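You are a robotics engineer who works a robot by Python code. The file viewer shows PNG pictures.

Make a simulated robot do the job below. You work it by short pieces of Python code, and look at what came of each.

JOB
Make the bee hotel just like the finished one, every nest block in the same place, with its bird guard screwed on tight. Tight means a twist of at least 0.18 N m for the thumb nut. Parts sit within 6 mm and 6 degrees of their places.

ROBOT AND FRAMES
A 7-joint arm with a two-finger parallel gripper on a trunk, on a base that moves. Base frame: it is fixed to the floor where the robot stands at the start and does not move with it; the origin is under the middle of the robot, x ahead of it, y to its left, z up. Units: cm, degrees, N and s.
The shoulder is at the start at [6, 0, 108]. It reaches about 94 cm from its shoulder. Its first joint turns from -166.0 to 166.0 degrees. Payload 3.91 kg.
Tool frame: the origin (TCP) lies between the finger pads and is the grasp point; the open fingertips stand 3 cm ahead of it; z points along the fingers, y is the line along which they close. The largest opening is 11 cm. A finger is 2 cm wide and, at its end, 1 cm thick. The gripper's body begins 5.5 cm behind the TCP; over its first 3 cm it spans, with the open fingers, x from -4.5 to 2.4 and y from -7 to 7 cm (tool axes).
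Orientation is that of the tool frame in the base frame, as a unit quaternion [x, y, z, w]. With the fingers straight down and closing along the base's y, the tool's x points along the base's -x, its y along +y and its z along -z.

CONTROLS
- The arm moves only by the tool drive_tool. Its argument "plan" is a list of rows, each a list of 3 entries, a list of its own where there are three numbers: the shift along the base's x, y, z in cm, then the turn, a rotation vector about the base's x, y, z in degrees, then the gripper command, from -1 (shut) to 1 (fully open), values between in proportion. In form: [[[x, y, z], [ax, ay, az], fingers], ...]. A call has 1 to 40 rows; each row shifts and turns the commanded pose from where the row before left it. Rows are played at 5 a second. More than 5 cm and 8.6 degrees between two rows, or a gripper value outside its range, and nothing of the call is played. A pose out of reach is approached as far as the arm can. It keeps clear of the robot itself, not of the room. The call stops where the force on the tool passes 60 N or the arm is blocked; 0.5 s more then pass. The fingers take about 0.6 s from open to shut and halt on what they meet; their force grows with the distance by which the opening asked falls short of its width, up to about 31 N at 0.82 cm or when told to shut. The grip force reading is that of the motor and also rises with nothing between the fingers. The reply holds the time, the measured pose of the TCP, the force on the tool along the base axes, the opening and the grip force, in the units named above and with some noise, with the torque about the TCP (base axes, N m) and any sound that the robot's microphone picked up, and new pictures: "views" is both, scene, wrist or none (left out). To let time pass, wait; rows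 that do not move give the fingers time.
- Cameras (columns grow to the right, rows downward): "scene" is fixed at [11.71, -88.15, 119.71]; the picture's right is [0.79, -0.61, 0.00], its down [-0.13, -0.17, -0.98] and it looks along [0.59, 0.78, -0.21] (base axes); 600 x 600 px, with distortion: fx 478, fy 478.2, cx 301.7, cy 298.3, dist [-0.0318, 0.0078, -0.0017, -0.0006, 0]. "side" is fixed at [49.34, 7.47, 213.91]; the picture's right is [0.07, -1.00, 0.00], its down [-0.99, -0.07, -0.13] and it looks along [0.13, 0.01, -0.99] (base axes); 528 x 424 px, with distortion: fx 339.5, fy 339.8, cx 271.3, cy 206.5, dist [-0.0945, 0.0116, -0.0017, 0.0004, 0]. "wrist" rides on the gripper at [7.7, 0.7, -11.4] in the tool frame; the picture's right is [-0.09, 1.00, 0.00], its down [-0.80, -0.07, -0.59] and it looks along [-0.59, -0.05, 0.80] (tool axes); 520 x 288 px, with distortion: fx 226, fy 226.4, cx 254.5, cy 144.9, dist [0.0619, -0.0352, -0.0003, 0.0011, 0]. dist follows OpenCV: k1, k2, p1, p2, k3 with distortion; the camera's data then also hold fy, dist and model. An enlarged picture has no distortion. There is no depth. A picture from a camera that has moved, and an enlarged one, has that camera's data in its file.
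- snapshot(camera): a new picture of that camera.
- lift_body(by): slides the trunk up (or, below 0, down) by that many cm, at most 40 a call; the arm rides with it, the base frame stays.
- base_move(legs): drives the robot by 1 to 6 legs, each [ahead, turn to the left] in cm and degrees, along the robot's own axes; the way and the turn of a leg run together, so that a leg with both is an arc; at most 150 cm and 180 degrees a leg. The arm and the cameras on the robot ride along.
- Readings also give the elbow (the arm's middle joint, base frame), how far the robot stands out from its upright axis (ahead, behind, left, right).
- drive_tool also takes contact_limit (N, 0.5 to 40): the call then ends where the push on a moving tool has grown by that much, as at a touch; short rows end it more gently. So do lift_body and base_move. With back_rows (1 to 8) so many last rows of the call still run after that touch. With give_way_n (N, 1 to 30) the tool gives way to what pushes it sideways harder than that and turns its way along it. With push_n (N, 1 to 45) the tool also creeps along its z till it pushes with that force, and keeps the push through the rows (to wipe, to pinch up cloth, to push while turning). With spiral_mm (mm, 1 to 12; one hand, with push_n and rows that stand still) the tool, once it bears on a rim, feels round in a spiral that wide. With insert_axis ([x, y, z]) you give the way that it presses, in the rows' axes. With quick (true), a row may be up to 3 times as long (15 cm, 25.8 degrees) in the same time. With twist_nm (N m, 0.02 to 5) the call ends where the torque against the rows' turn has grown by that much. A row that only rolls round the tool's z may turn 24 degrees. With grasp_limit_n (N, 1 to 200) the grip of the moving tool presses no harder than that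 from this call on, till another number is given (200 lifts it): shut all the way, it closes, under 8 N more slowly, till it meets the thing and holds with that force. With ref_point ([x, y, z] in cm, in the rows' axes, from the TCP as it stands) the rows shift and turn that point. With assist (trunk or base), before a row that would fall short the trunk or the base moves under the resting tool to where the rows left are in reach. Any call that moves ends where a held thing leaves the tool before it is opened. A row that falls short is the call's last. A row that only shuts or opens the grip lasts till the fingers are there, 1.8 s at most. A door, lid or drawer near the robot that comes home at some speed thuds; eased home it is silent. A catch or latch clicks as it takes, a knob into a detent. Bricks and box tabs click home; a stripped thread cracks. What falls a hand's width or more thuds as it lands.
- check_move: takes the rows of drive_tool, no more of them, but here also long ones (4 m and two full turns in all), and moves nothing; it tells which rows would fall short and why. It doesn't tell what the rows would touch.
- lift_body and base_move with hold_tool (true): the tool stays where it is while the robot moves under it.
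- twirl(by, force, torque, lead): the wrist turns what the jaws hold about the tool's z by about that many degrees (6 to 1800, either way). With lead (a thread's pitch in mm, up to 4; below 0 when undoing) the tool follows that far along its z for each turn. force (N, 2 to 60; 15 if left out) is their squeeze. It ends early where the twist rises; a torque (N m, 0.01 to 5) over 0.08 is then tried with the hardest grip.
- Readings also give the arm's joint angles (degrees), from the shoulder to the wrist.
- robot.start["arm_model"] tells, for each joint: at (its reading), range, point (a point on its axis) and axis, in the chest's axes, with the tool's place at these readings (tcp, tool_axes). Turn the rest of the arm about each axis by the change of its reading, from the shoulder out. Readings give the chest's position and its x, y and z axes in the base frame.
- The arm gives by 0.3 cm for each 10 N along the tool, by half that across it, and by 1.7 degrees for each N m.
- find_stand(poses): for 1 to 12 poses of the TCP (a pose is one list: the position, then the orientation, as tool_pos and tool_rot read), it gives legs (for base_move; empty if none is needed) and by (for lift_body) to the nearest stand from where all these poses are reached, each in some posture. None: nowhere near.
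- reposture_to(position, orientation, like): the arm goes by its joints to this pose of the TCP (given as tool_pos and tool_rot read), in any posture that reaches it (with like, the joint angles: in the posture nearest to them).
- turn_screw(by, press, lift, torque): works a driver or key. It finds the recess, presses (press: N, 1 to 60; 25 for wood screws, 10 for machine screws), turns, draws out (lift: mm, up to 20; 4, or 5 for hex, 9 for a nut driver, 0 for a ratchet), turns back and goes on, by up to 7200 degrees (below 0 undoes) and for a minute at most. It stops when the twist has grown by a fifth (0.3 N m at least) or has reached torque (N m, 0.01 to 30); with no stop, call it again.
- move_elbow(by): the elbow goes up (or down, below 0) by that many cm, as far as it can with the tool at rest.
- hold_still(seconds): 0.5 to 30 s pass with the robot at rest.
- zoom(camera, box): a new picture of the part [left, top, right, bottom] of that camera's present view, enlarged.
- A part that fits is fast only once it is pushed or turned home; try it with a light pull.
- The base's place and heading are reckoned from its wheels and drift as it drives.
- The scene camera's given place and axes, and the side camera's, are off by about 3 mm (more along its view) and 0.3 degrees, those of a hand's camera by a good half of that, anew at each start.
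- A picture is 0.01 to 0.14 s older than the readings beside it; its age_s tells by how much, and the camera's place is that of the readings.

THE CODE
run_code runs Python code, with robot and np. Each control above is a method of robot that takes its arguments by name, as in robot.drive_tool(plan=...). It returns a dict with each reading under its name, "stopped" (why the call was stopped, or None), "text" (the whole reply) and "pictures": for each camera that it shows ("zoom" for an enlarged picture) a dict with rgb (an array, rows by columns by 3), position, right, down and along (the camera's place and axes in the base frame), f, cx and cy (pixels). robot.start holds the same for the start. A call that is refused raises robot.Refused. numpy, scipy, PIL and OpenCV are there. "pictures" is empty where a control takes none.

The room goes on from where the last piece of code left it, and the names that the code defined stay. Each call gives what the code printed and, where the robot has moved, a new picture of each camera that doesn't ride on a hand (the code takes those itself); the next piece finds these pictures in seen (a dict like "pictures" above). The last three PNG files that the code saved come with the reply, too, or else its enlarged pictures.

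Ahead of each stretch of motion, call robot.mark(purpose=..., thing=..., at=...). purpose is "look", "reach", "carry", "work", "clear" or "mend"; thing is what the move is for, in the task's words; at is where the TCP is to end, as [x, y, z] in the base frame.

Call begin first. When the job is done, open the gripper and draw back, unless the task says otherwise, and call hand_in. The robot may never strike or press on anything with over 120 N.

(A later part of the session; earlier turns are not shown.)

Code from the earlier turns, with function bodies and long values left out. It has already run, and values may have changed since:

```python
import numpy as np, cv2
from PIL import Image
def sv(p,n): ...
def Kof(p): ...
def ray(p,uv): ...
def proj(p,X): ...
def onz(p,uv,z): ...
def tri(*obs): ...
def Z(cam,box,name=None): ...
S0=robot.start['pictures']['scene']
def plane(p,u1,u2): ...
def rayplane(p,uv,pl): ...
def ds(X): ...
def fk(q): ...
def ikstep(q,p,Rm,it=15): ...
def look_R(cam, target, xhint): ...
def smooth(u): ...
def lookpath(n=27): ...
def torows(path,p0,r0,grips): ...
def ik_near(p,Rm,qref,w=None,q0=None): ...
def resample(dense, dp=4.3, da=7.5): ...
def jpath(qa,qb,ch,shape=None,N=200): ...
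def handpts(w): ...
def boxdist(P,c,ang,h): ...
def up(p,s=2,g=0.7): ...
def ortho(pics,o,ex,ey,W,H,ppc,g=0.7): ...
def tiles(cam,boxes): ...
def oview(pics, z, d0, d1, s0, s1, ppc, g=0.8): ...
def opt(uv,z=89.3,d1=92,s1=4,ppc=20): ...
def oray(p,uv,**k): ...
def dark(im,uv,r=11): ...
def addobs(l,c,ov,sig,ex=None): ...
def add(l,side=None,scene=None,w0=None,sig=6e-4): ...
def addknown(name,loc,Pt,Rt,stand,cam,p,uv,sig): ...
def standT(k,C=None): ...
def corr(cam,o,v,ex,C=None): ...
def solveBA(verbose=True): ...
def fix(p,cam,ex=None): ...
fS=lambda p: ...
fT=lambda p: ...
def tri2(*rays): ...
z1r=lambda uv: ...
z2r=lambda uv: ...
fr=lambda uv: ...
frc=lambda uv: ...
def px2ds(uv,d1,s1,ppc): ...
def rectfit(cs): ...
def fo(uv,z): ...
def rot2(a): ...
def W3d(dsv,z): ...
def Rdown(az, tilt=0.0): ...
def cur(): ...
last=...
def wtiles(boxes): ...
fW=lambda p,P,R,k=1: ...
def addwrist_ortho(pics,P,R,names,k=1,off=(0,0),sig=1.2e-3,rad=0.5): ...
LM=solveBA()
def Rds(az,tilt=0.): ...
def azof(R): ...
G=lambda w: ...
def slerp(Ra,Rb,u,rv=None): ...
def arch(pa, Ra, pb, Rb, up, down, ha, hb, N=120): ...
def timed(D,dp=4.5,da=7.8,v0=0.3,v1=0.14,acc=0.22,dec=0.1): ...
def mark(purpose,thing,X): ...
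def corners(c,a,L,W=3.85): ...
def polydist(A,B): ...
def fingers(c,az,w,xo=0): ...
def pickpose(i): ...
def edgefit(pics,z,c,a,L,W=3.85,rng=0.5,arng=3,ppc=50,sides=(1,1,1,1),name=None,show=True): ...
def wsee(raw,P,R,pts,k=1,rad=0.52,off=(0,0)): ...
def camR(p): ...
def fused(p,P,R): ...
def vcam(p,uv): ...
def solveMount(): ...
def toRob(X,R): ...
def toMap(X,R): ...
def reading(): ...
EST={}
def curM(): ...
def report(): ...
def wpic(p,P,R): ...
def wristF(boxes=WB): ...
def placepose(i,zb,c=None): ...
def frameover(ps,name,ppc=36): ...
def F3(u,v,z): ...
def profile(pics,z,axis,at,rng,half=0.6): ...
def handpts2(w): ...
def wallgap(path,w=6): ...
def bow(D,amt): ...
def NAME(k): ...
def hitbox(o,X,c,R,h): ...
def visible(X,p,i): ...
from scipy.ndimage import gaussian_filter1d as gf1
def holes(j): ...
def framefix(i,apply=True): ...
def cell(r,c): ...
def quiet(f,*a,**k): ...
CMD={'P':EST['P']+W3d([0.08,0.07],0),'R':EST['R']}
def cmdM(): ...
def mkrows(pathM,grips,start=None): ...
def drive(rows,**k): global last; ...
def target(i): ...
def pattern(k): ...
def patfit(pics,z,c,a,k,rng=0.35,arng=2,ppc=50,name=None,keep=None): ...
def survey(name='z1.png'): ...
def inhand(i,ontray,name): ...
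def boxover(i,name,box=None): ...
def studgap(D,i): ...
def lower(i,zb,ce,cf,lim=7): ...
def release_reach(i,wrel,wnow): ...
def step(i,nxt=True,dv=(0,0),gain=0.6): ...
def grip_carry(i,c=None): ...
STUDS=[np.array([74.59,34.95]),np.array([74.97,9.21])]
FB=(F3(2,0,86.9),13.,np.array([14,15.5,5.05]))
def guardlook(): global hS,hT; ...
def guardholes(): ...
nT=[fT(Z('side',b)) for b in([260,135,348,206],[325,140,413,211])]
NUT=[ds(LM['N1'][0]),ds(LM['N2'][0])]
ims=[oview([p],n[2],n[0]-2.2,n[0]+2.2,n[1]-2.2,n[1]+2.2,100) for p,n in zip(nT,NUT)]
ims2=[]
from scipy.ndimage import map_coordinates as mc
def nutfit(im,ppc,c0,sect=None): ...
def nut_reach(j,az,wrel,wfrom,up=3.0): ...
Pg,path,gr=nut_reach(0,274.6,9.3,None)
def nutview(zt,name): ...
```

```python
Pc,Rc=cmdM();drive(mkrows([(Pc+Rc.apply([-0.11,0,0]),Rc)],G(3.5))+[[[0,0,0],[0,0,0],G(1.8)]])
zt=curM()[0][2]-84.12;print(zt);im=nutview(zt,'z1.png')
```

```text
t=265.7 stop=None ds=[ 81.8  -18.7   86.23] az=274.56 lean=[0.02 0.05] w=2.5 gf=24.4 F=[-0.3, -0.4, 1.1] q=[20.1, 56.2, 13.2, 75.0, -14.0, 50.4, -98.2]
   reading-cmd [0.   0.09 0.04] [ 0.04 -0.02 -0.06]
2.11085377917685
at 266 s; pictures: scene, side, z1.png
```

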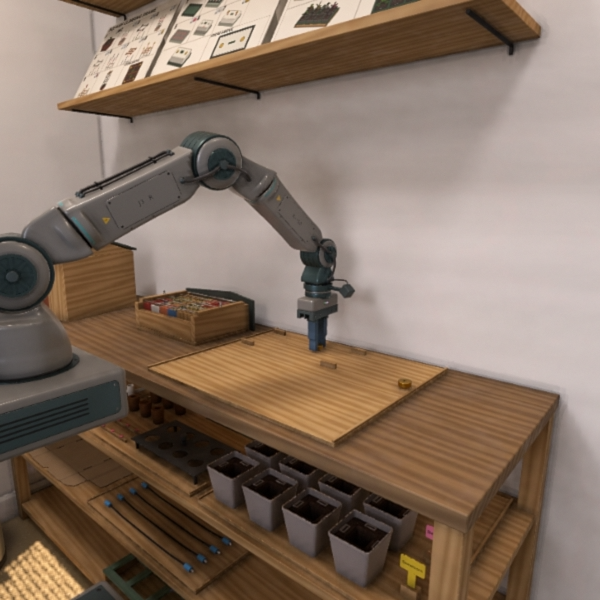

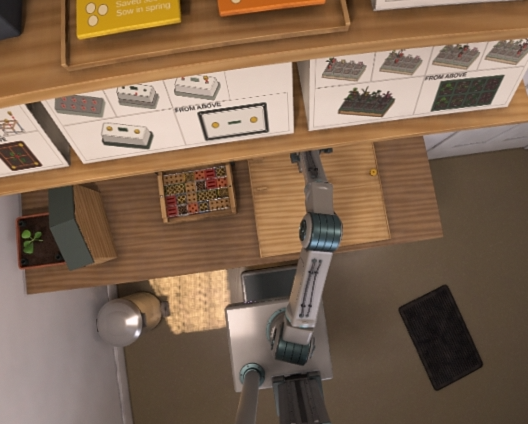

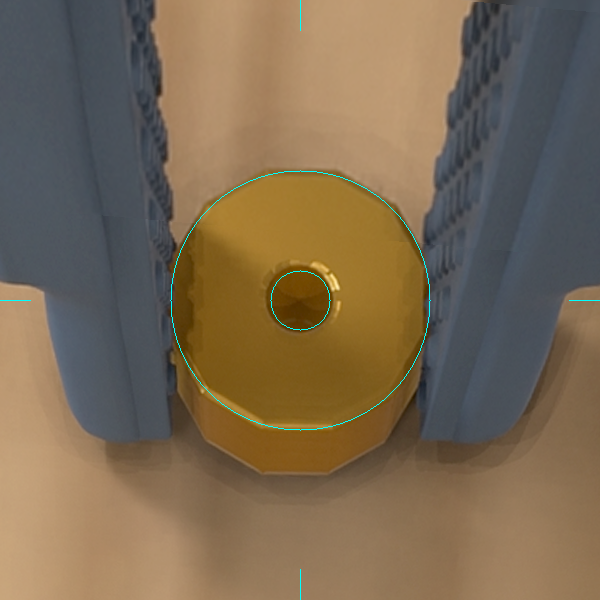

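```python
ZS=91.92;NB=3.55
def nut_carry(k,az,gap=1.0):
    Pc,Rc=cmdM();Pn=W3d(STUDS[k],ZS+gap+NB);Rn=Rds(az);D=arch(Pc,Rc,Pn,Rn,4,0.5,9,3.5);path=timed(D);rows=mkrows(path,G(1.7))
    cl=min(boxdist(p+r_.apply([[x,y,NB] for x in(-1.3,1.3) for y in(-2.3,2.3)]),*FB).min() for p,r_ in path)
    ck=robot.check_move(plan=rows)['text'];print(len(rows),ck,wallgap(path,3),'clear',cl);assert ck.startswith('every') and wallgap(path,3)>1.2 and cl>0.7
    mark('carry','thumb nut',W3d(STUDS[k],ZS+NB));drive(rows)
def studlook(k):
    ps,raw=wristF(([170,0,340,94],[170,60,340,154],[210,30,300,80]));P,R=curM();X,Y,Zt=R.as_matrix().T;ims=[]
    for z in(90.65,ZS):
        im=ortho(ps,P+Zt*(P[2]-z)-X*2+Y*2.2,-Y,X,4.4,4.4,100)[:438,:438].copy();cv2.circle(im,(220,200),37 if z<91 else 26,(0,255,255),1);ims.append(im)
    Xs=W3d(STUDS[k],ZS);m=proj(fS(S0),Xs)[0];p=fS(Z('scene',[int(m[0]-50),int(m[1]-50),int(m[0]+50),int(m[1]+50)]));v=Xs-p['position'];e=np.array([v[1],-v[0],0]);e/=np.linalg.norm(e)
    im=ortho([p],Xs-e*2.2+[0,0,3.5],e,np.array([0,0,-1.]),4.4,5.5,100)[:548,:438].copy()
    for y in range(0,548,25): cv2.circle(im,(220,y),1,(0,255,255),-1)
    im2=ortho(ps,P+Zt*2.11-X*2.5+Y*2.2,-Y,X,4.4,5.5,100)[:548,:438].copy();cv2.circle(im2,(220,250),130,(0,255,255),1)
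    Image.fromarray(np.vstack([np.hstack(ims),np.hstack([im,im2])])).save('z1.png');sv(p,'z2.png');print('scene right in tool axes',R.inv().apply(e))
nut_carry(0,326);studlook(0)
```

```text
19 every row is in reach 4.1 clear 0.9699999999999962
t=269.9 stop=None ds=[74.55 34.95 96.43] az=325.90 lean=[0.11 0.06] w=2.48 gf=31.1 F=[-0.3, 0.4, -1.8] q=[-25.1, 57.4, 26.0, 57.1, -23.2, 69.8, -97.7]
   reading-cmd [-0.06  0.   -0.06] [ 0.08 -0.15 -0.13]
scene right in tool axes [ 1.   -0.01  0.  ]
at 270 s; pictures: scene, side, z1.png, z2.png
```

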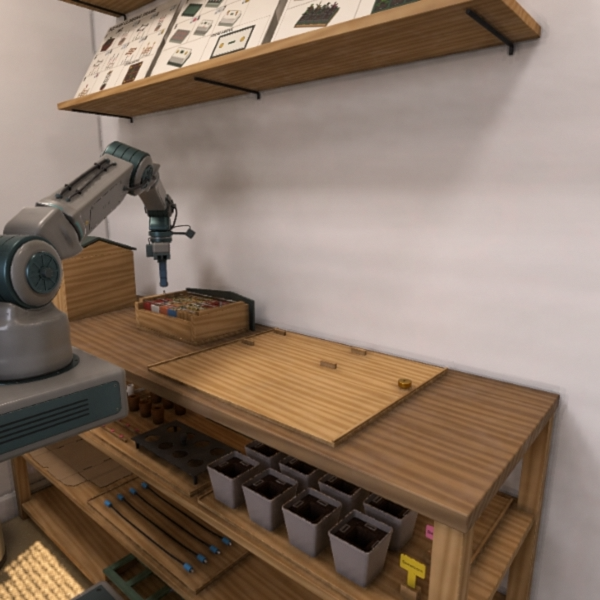

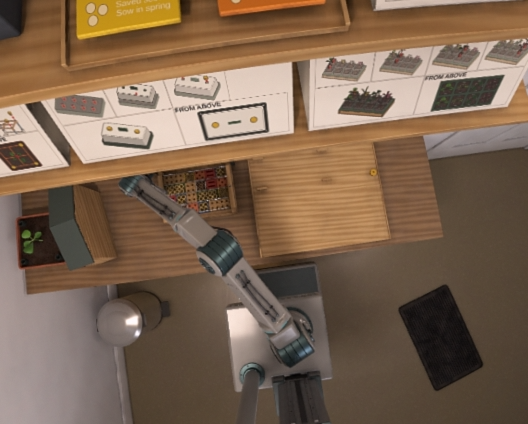

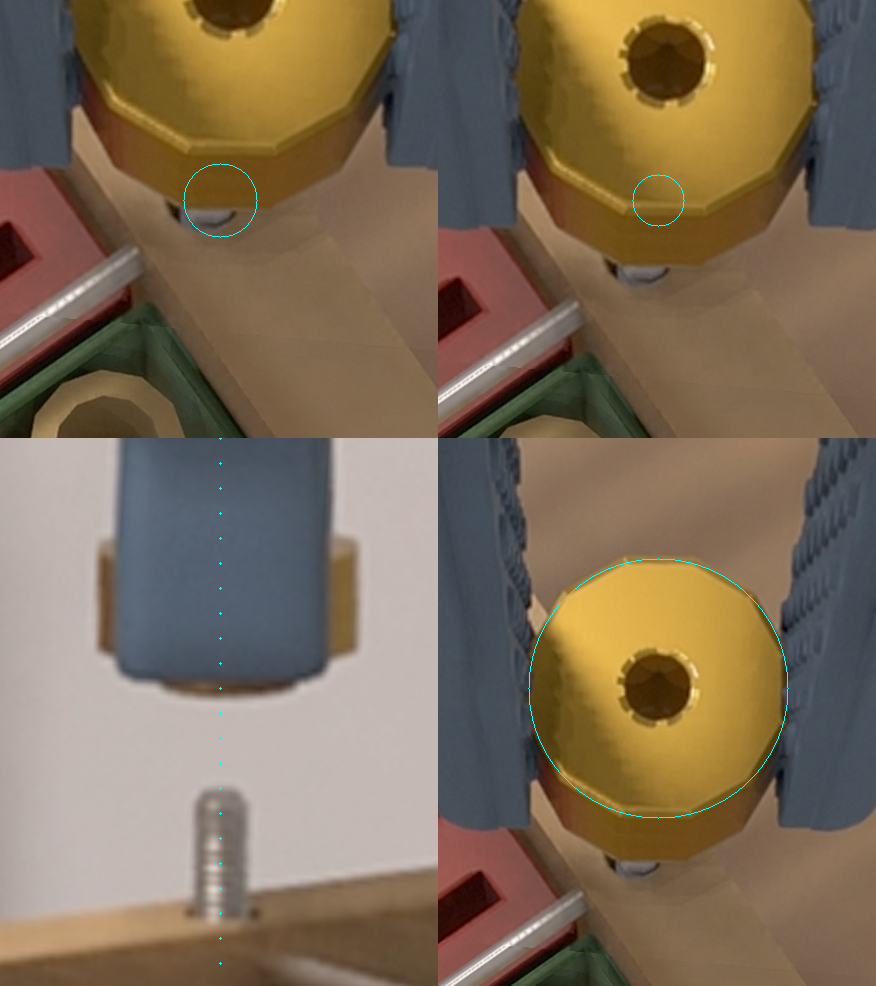

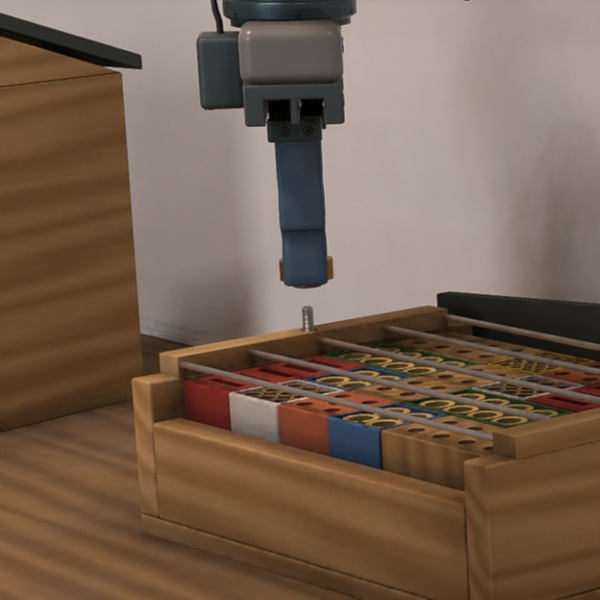

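```python
Pc,Rc=cmdM();cor=Rc.apply([-0.07,0.14,0]);cor[2]=0
drive(mkrows([(Pc+cor-[0,0,h],Rc) for h in(0.45,0.75,0.92,1.06,1.2,1.34,1.48,1.62)],G(1.7)),contact_limit=3);print(last['text'])
studlook(0)
```

```text
t=272.1 stop=None ds=[74.48 34.88 94.82] az=325.88 lean=[0.17 0.12] w=2.48 gf=30.5 F=[0.8, 2.0, -1.5] q=[-25.0, 58.0, 25.7, 58.7, -23.5, 67.6, -97.3]
   reading-cmd [ 0.06  0.02 -0.04] [ 0.15 -0.19 -0.13]
time_s: 272.1
tool_pos: [65.81, 49.75, 94.72]
tool_rot: [0.981, -0.192, 0.001, -0.002]
wrist_force: [0.8, 2.0, -1.5]
torque: [0.08, -0.02, 0.03]
grip_width: 2.48
gripper_force: 30.5
joint angles: [-25.0, 58.0, 25.7, 58.7, -23.5, 67.6, -97.3]
elbow: [47.63, 21.06, 125.34]
joints allow a turn about the tool's z of: [300.0, -80.0]
trunk travel left (down, up): [-52.5, 8.5]
robot x, y, heading: [15.23, -1.98, 11.9]
stands out: [68.3, 25.3, 46.3, 25.8]
chest position: [15.72, -1.93, 108.05]
chest axes: [[0.9786, 0.2057, -0.0003], [-0.2057, 0.9786, -0.0004], [0.0002, 0.0004, 1.0]]
scene right in tool axes [ 1.   -0.01  0.  ]
at 272 s; pictures: scene, side, z1.png, z2.png
```

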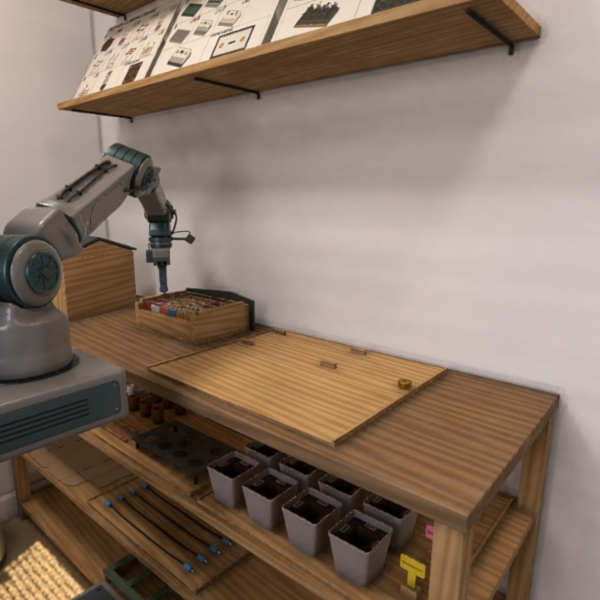

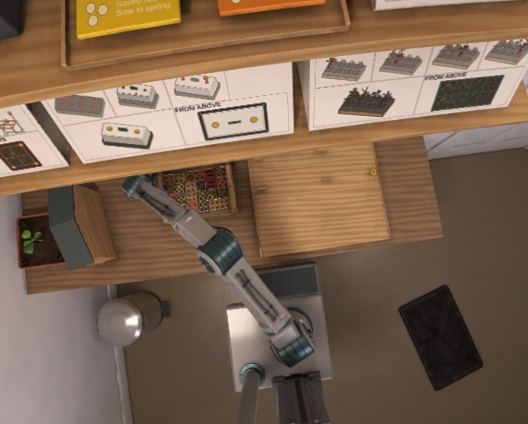

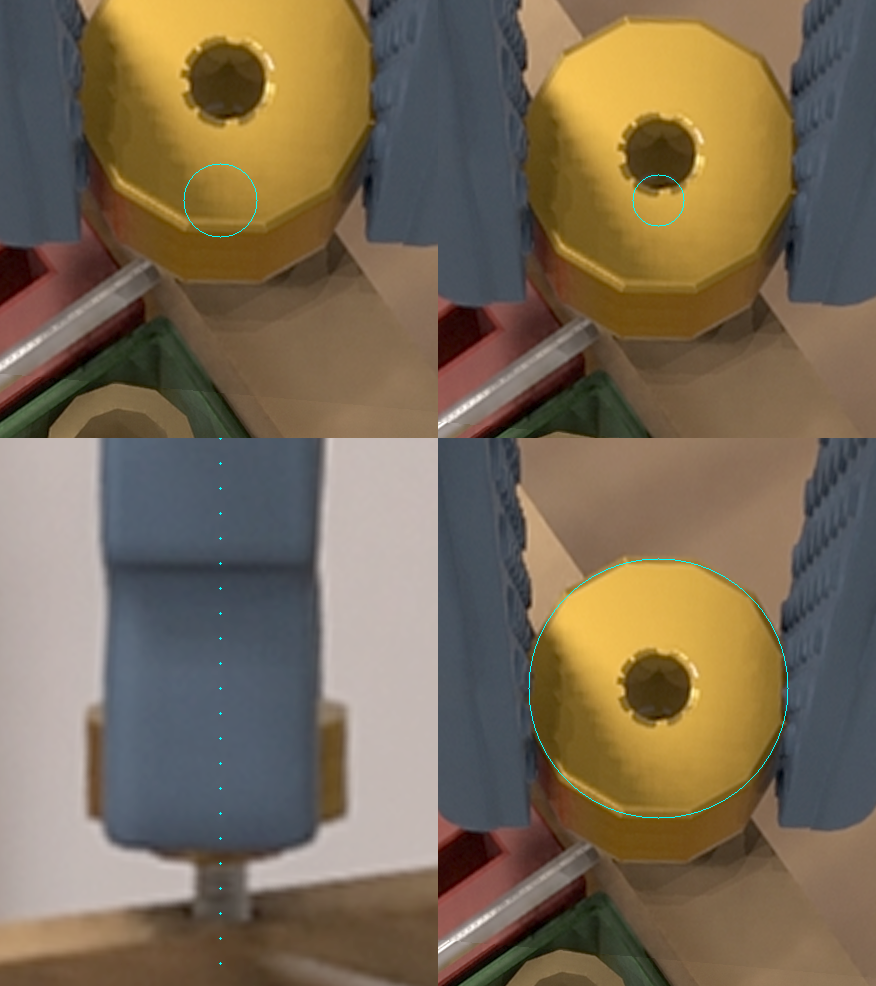

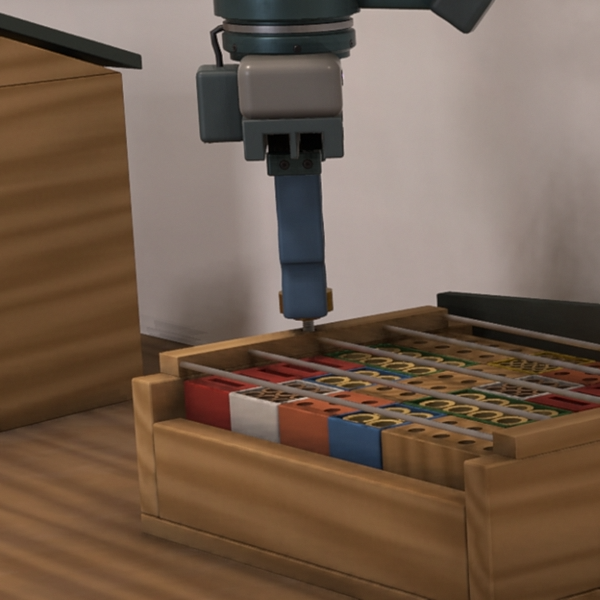

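```python
Pc,Rc=cmdM();cor=np.array([0.02,0.03,0])
drive(mkrows([(Pc+cor-[0,0,h],Rc) for h in(0.1,0.2,0.3,0.4,0.5,0.6,0.68)],G(1.7)),contact_limit=3);print(last['text'])
studlook(0)
```

```text
t=273.7 stop=stopped in row 6: the force on the tool changed by as much as was asked; the commanded pose now lies on the row's line, as far along as the tool got ds=[74.46 34.88 94.68] az=325.78 lean=[0.15 0.04] w=2.42 gf=28.3 F=[-0.6, -1.5, 0.1] q=[-25.1, 58.3, 25.7, 58.4, -23.5, 67.7, -97.3]
   >> stopped in row 6 the force on the tool changed by as much as was asked; the commanded pose now lies on the row's line, as far along as the tool got
   reading-cmd [-0.02 -0.02  0.52] [ 0.   -0.1  -0.18]
time_s: 273.7
tool_pos: [65.66, 49.71, 94.72]
tool_rot: [0.981, -0.192, 0.001, -0.001]
wrist_force: [-0.6, -1.5, 0.1]
torque: [0.02, 0.04, -0.04]
grip_width: 2.42
gripper_force: 28.3
joint angles: [-25.1, 58.3, 25.7, 58.4, -23.5, 67.7, -97.3]
elbow: [47.89, 21.07, 125.16]
joints allow a turn about the tool's z of: [300.0, -80.0]
trunk travel left (down, up): [-52.5, 8.5]
robot x, y, heading: [15.23, -1.98, 11.9]
stands out: [68.3, 25.3, 46.3, 25.8]
chest position: [15.69, -1.96, 108.05]
chest axes: [[0.9786, 0.2057, 0.0], [-0.2057, 0.9786, -0.0002], [0.0, 0.0002, 1.0]]
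stopped in row 6: the force on the tool changed by as much as was asked; the commanded pose now lies on the row's line, as far along as the tool got
scene right in tool axes [ 1.   -0.02  0.  ]
at 274 s; pictures: scene, side, z1.png, z2.png
```

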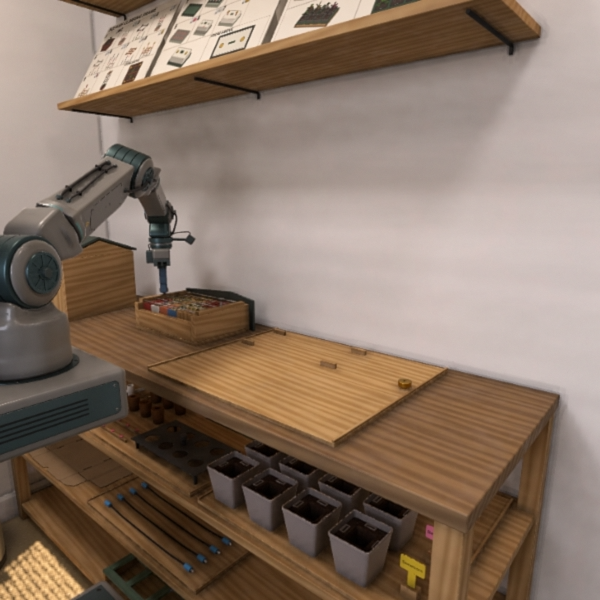

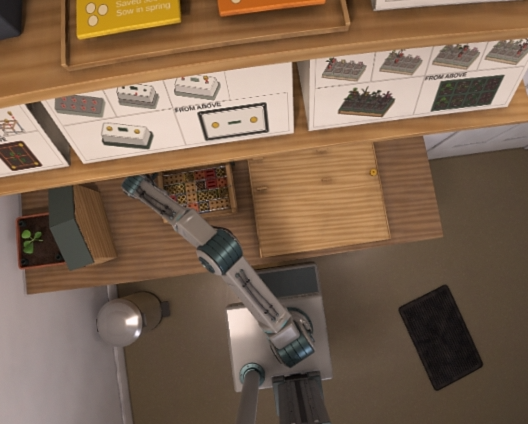

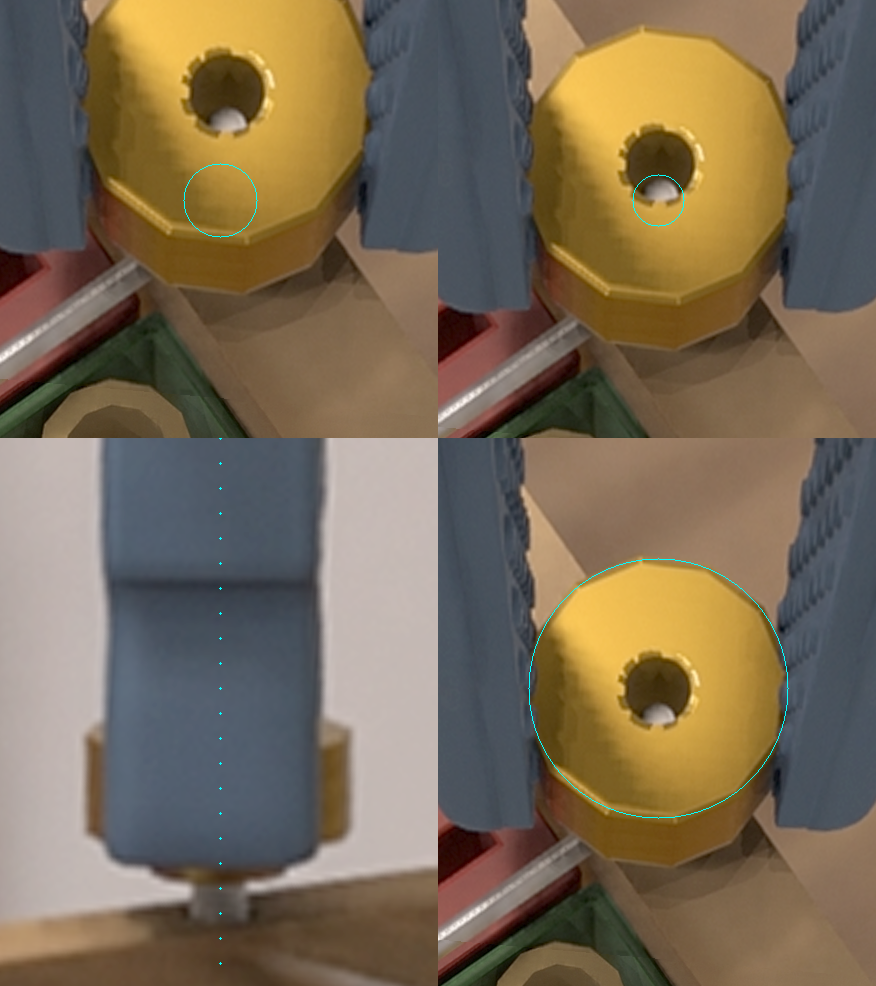

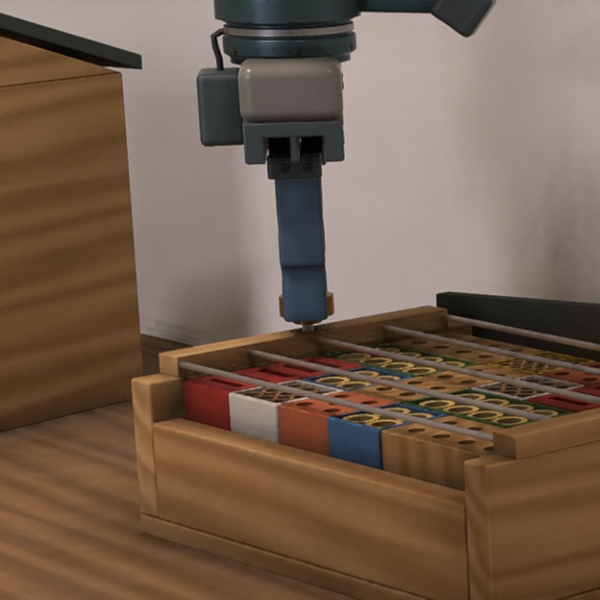

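```python
def sync():
    P,R=reading();P=P+W3d([0.04,0],0);EST['P'],EST['R']=P,R;CMD['P'],CMD['R']=P.copy(),R;report()
mark('work','thumb nut',W3d(STUDS[0],90.65+NB))
last=robot.twirl(by=1800,force=15,torque=0.26,lead=0.8);print(last['text']);sync();studlook(0)
```

```text
time_s: 331.6
tool_pos: [65.79, 49.74, 94.29]
tool_rot: [0.875, 0.484, -0.001, -0.006]
wrist_force: [0.4, -0.1, 0.4]
mean force: [-0.52, -0.02, -0.31]
torque: [-0.02, 0.02, 0.0]
grip_width: 3.85
gripper_force: 0.0
joint angles: [-48.3, 58.6, -25.6, 58.1, 24.3, 67.8, 158.6]
elbow: [40.1, 28.32, 124.81]
trunk travel left (down, up): [-52.5, 8.5]
robot x, y, heading: [15.24, -1.98, 11.9]
stands out: [68.3, 25.3, 47.7, 25.8]
chest position: [15.7, -1.95, 108.05]
chest axes: [[0.9786, 0.2056, -0.0001], [-0.2056, 0.9786, -0.0002], [0.0, 0.0003, 1.0]]
fingers rolled: 1180.0
strokes: 7
t=331.6 stop=None ds=[74.51 34.83 94.33] az=45.90 lean=[-0.34  0.67] w=3.85 gf=0.0 F=[0.4, -0.1, 0.4] q=[-48.3, 58.6, -25.6, 58.1, 24.3, 67.8, 158.6]
   >> fingers rolled 1180.0
   >> strokes 7
scene right in tool axes [ 0.19  0.98 -0.01]
at 332 s; pictures: scene, side, z1.png, z2.png
```

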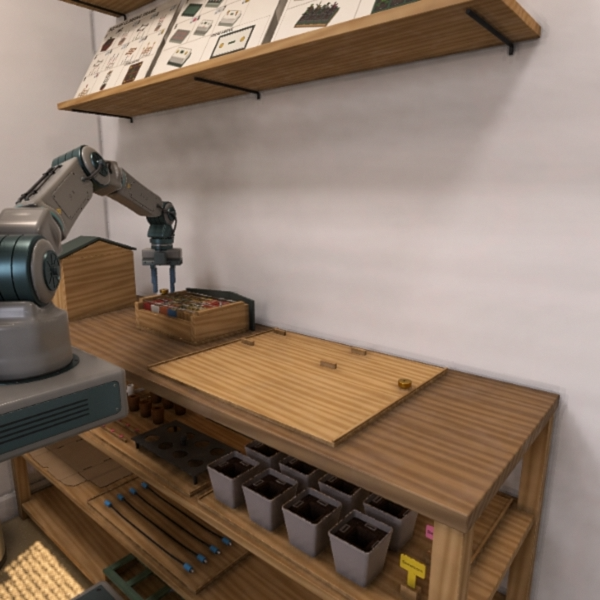

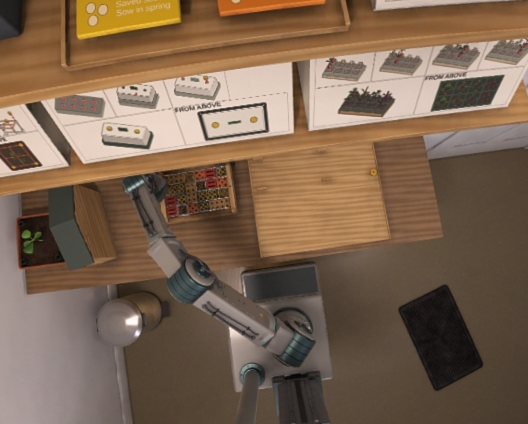

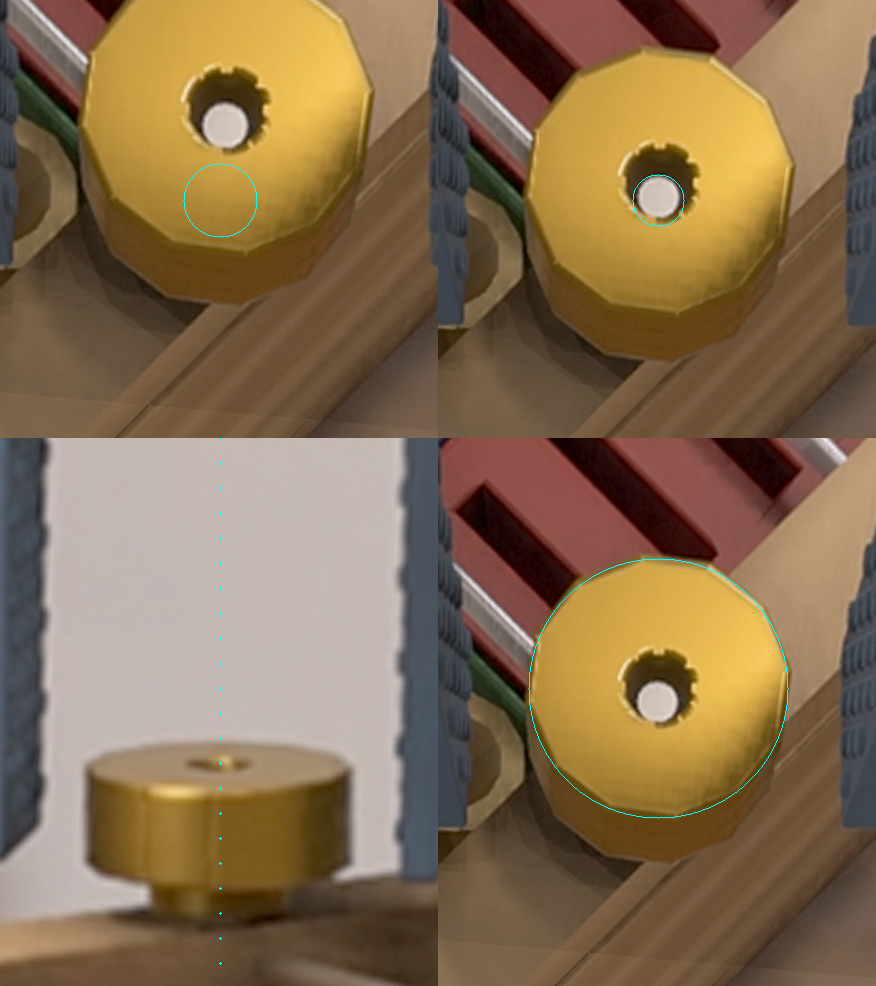

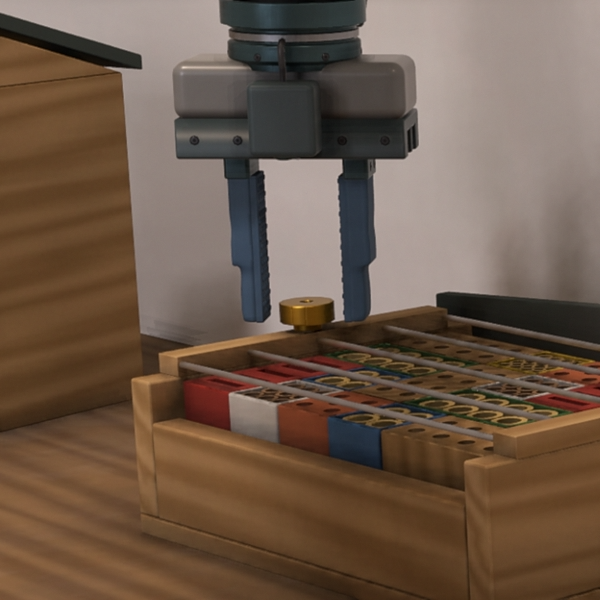

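```python
last=robot.twirl(by=720,force=15,torque=0.26,lead=1.0);print(last['text']);sync();studlook(0)
```

```text
time_s: 362.7
tool_pos: [65.77, 49.81, 94.23]
tool_rot: [-0.025, 1.0, -0.002, -0.005]
wrist_force: [0.2, -0.2, 0.7]
mean force: [-0.19, -0.15, 0.24]
torque: [-0.02, 0.0, 0.01]
grip_width: 3.9
gripper_force: 0.1
joint angles: [-37.2, 56.9, -0.9, 57.3, 1.1, 66.3, 45.3]
elbow: [43.65, 24.9, 125.65]
trunk travel left (down, up): [-52.5, 8.5]
robot x, y, heading: [15.23, -1.98, 11.9]
stands out: [65.5, 25.3, 46.3, 25.8]
chest position: [15.7, -1.95, 108.05]
chest axes: [[0.9786, 0.2058, -0.0001], [-0.2058, 0.9786, -0.0002], [0.0, 0.0003, 1.0]]
fingers rolled: 271.0
strokes: 4
stopped: the twist at the wrist rose to the torque asked for
t=362.7 stop=the twist at the wrist rose to the torque asked for ds=[74.46 34.94 94.17] az=170.89 lean=[-0.59 -0.13] w=3.9 gf=0.1 F=[0.2, -0.2, 0.7] q=[-37.2, 56.9, -0.9, 57.3, 1.1, 66.3, 45.3]
   >> fingers rolled 271.0
   >> strokes 4
scene right in tool axes [-0.91 -0.41 -0.01]
at 363 s; pictures: scene, side, z1.png, z2.png
```

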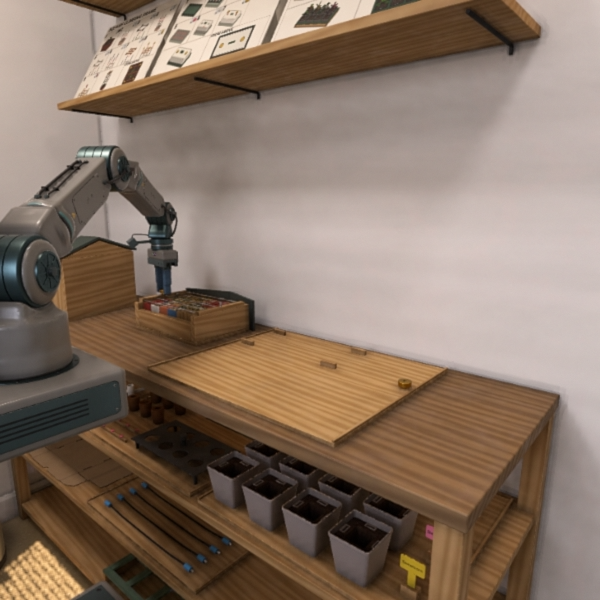

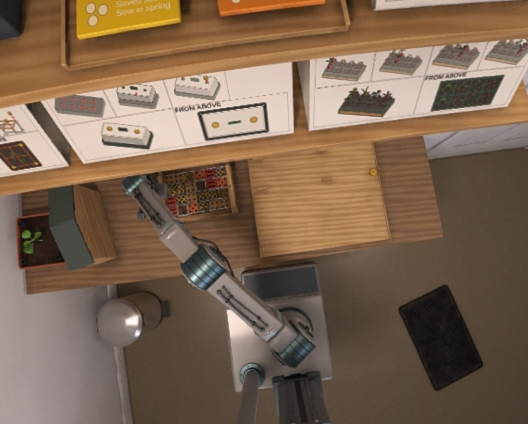

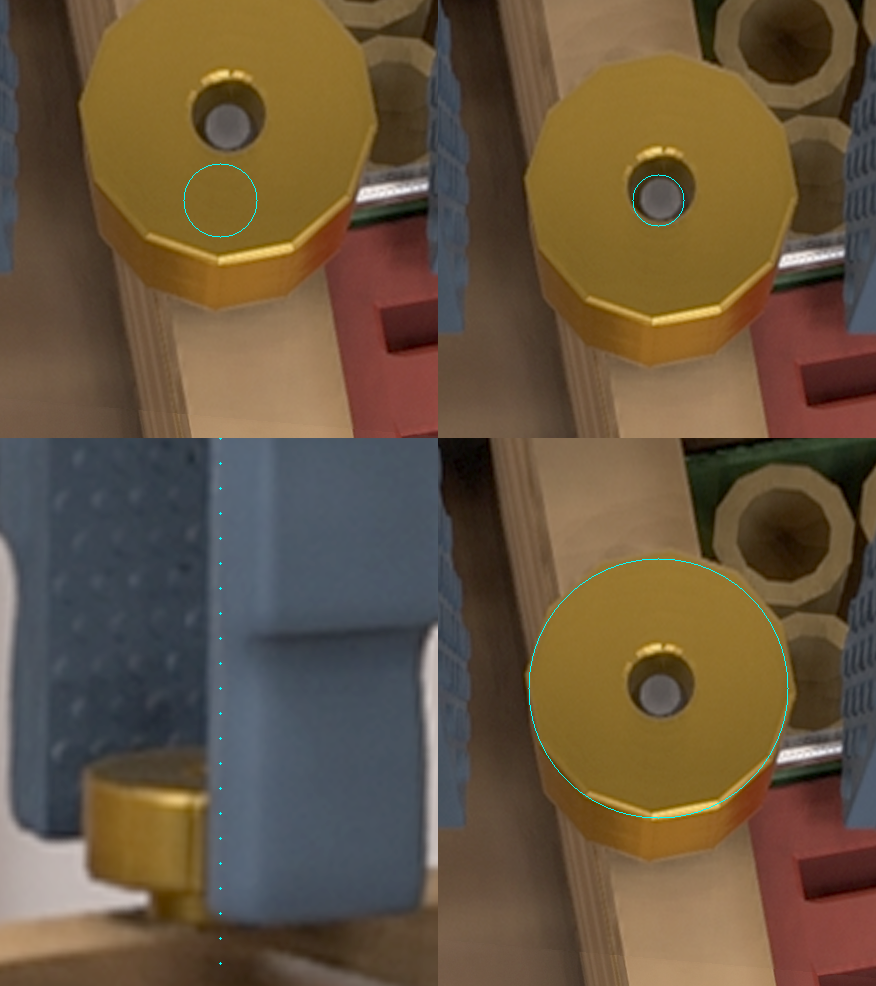

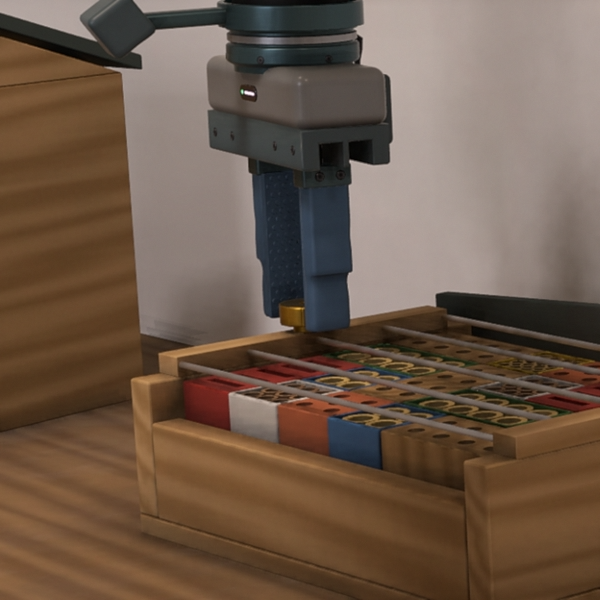

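```python
CMD['R']=EST['R']
Pg,path,gr=nut_reach(1,278,3.9,None,up=2.5)
mark('reach','thumb nut',Pg);drive(mkrows(path,gr))
nutview(curM()[0][2]-84.12,'z1.png');Z('scene',[130,260,230,360],'z2.png');
```

```text
25 every row is in reach 11.4 [array([74.5, 34.9, 96. ]), array([74.5, 33.4, 97.9]), array([74.4, 29.7, 98.8]), array([74.4, 25.3, 99.2]), array([74.4, 20.8, 99.4]), array([74.4, 16.4, 99.5]), array([74.4, 11.9, 99.5]), array([74.4,  7.5, 99.4]), array([74.3,  3. , 99.2]), array([74.3, -1.4, 99. ]), array([74.3, -5.9, 98.7]), array([ 74.3, -10.3,  98.3]), array([ 74.3, -14.8,  97.9]), array([ 74.3, -19.2,  97.4]), array([ 74.2, -23.6,  96.8]), array([ 74.2, -28. ,  96.2]), array([ 74.2, -32.3,  95.4]), array([ 74.2, -36.2,  94.5]), array([ 74.2, -39.5,  93.6]), array([ 74.2, -42.4,  92.6]), array([ 74.2, -44.7,  91.4]), array([ 74.2, -46.4,  90. ]), array([ 74.1, -46.8,  88.3]), array([ 74.1, -46.8,  87. ]), array([ 74.1, -46.8,  86.2])]
t=368.2 stop=None ds=[ 74.23 -46.9   86.21] az=277.85 lean=[-0.24  0.12] w=3.9 gf=0.1 F=[0.8, -0.2, 0.4] q=[45.5, 65.3, 17.5, 56.1, -18.3, 61.3, -126.8]
   reading-cmd [ 0.13 -0.13  0.02] [ 0.15  0.32 -0.2 ]
at 368 s; pictures: scene, side, z1.png, z2.png
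```

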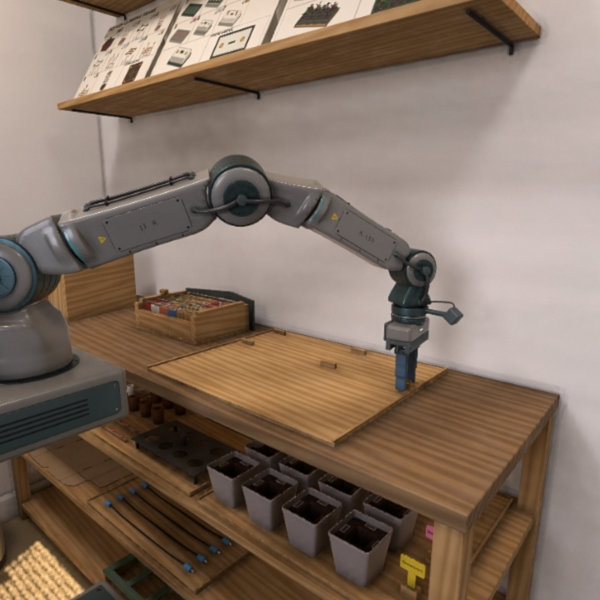

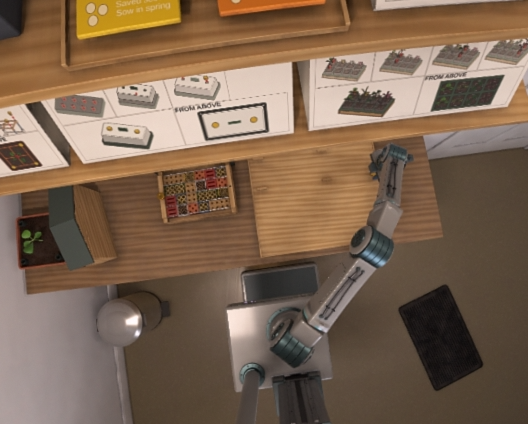

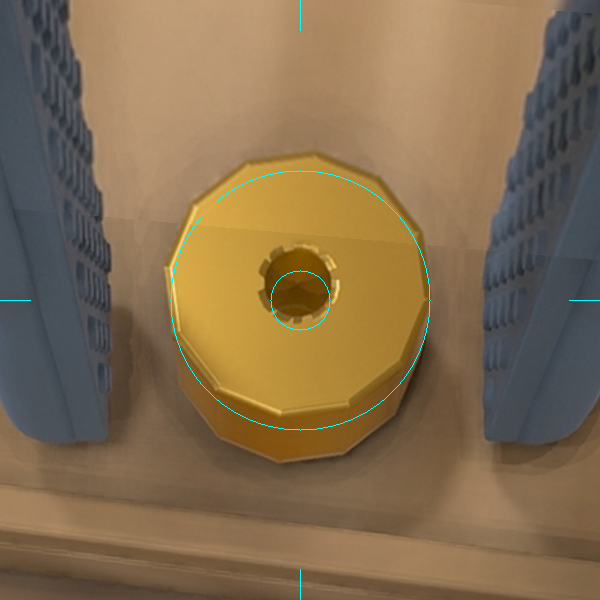

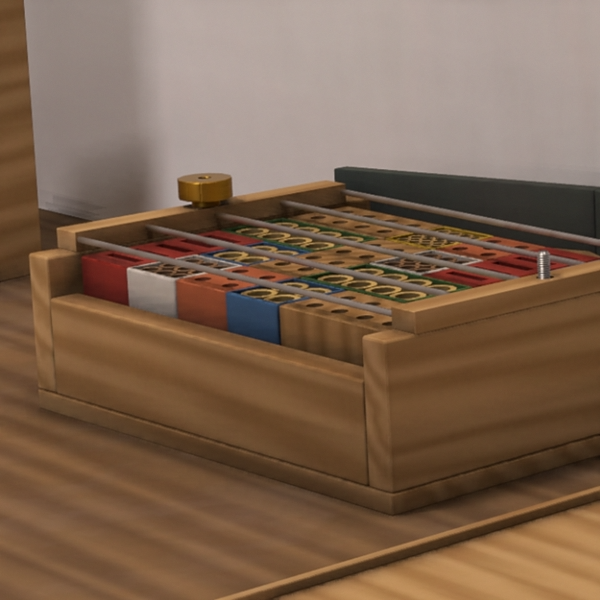

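```python
Pc,Rc=cmdM();drive(mkrows([(Pc+Rc.apply([-0.15,0.02,0]),Rc)],G(3.5))+[[[0,0,0],[0,0,0],G(1.8)]])
zt=curM()[0][2]-84.12;print(zt);im=nutview(zt,'z3.png')
assert 2.35<last['grip_width']<2.75
nut_carry(1,320,gap=1.4);studlook(1)
```

```text
t=368.9 stop=None ds=[ 74.23 -46.77  86.18] az=277.82 lean=[-0.23  0.12] w=2.58 gf=24.7 F=[-0.4, 0.7, -0.4] q=[45.4, 65.3, 17.5, 56.4, -18.3, 61.1, -126.6]
   reading-cmd [ 0.16 -0.12 -0.04] [ 0.13  0.25 -0.19]
2.059195631352182
19 every row is in reach 7.7 clear 1.3700000000000019
t=373.2 stop=None ds=[75.01  9.22 96.87] az=320.04 lean=[ 0.04 -0.09] w=2.58 gf=24.9 F=[-0.5, -0.9, -1.3] q=[5.7, 41.5, 31.0, 90.0, -24.7, 55.5, -106.9]
   reading-cmd [0.07 0.01 0.  ] [-0.12 -0.06  0.05]
scene right in tool axes [ 1. -0.  0.]
at 373 s; pictures: scene, side, z3.png, z1.png, z2.png
```

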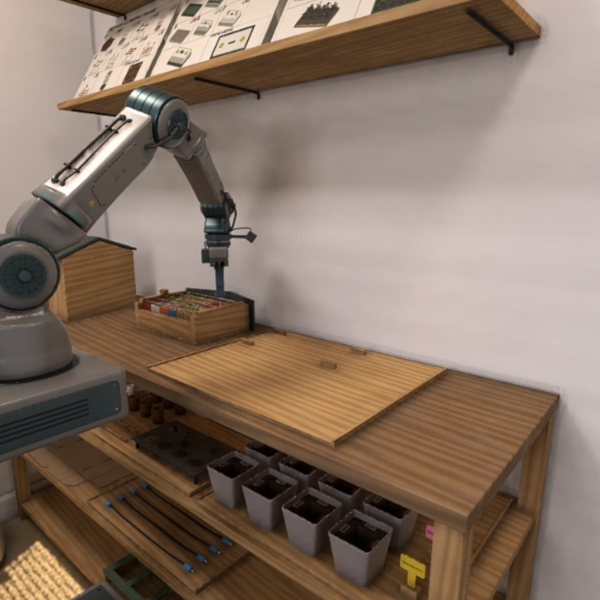

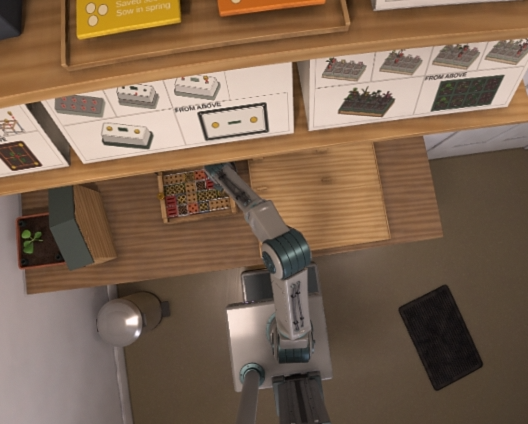

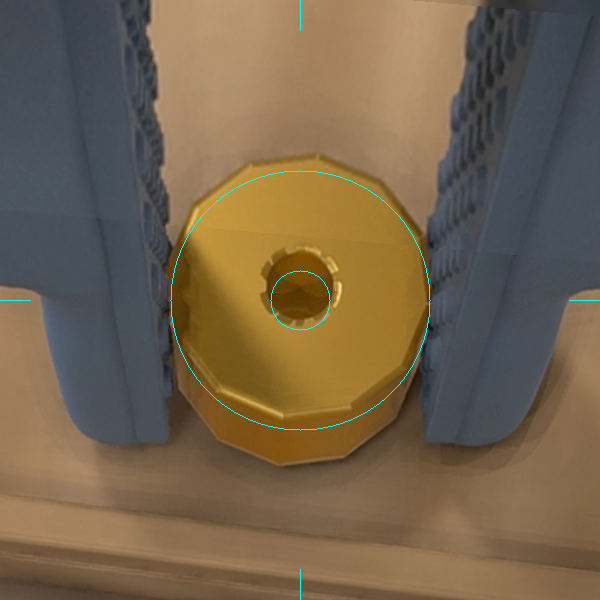

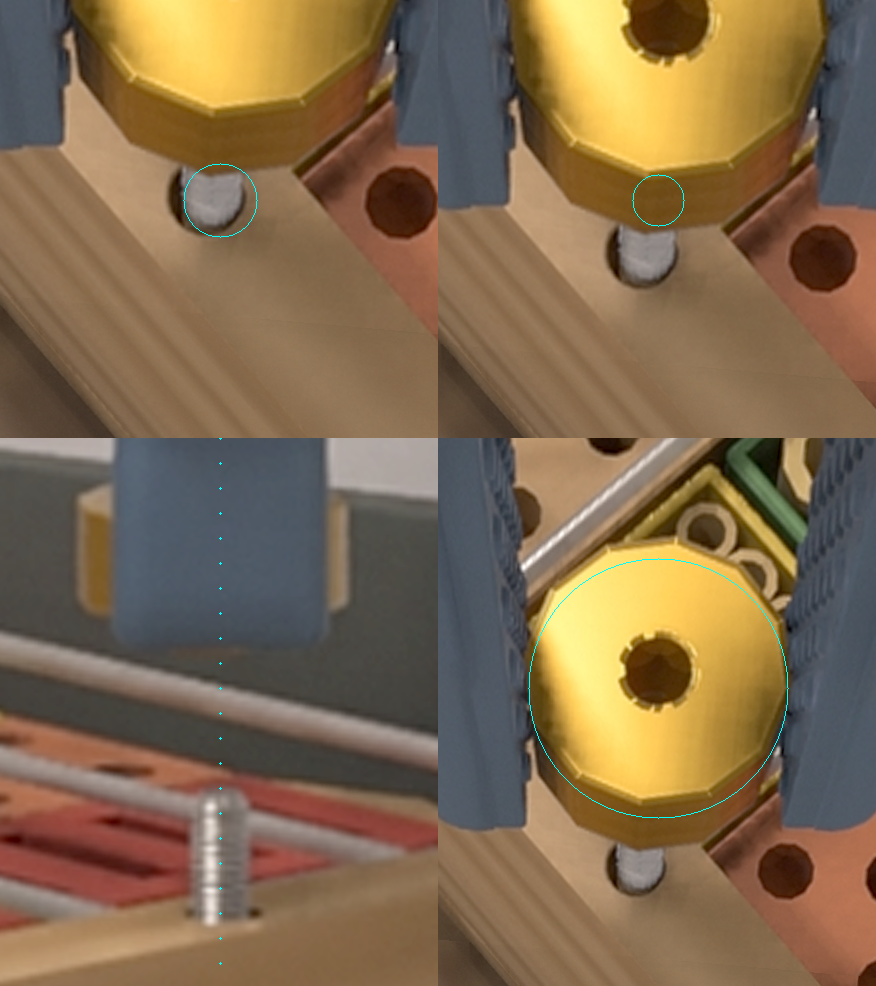

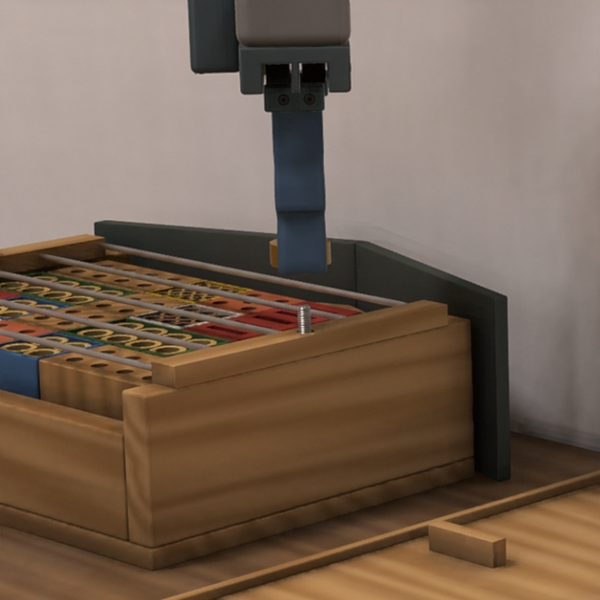

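```python
Pc,Rc=cmdM();cor=Rc.apply([0.04,0.08,0]);cor[2]=0
drive(mkrows([(Pc+cor-[0,0,h],Rc) for h in(0.55,1.05,1.35,1.6,1.85,2.05,2.15,2.25,2.35,2.45,2.55,2.65)],G(1.7)),contact_limit=3.5);print(last['text'])
studlook(1)
```

```text
t=375.8 stop=stopped in row 10: the force on the tool changed by as much as was asked; the commanded pose now lies on the row's line, as far along as the tool got ds=[74.89  9.17 94.57] az=320.06 lean=[-0.05 -0.12] w=2.58 gf=30.8 F=[0.4, -0.1, 0.4] q=[5.2, 43.2, 30.1, 90.9, -25.8, 52.9, -106.2]
   >> stopped in row 10 the force on the tool changed by as much as was asked; the commanded pose now lies on the row's line, as far along as the tool got
   reading-cmd [-0.07  0.05  0.35] [-0.11  0.06  0.05]
time_s: 375.8
tool_pos: [71.51, 24.58, 94.57]
tool_rot: [0.97, -0.241, 0.0, 0.001]
wrist_force: [0.4, -0.1, 0.4]
torque: [0.0, -0.05, 0.01]
grip_width: 2.58
gripper_force: 30.8
joint angles: [5.2, 43.2, 30.1, 90.9, -25.8, 52.9, -106.2]
elbow: [49.65, 4.51, 133.25]
joints allow a turn about the tool's z of: [340.0, -90.0]
trunk travel left (down, up): [-52.5, 8.5]
robot x, y, heading: [15.23, -1.98, 11.9]
stands out: [68.3, 25.3, 25.8, 25.8]
chest position: [15.59, -1.99, 108.03]
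chest axes: [[0.9786, 0.2057, 0.0], [-0.2057, 0.9786, -0.0001], [0.0, 0.0001, 1.0]]
stopped in row 10: the force on the tool changed by as much as was asked; the commanded pose now lies on the row's line, as far along as the tool got
scene right in tool axes [ 1. -0.  0.]
at 376 s; pictures: scene, side, z1.png, z2.png
```

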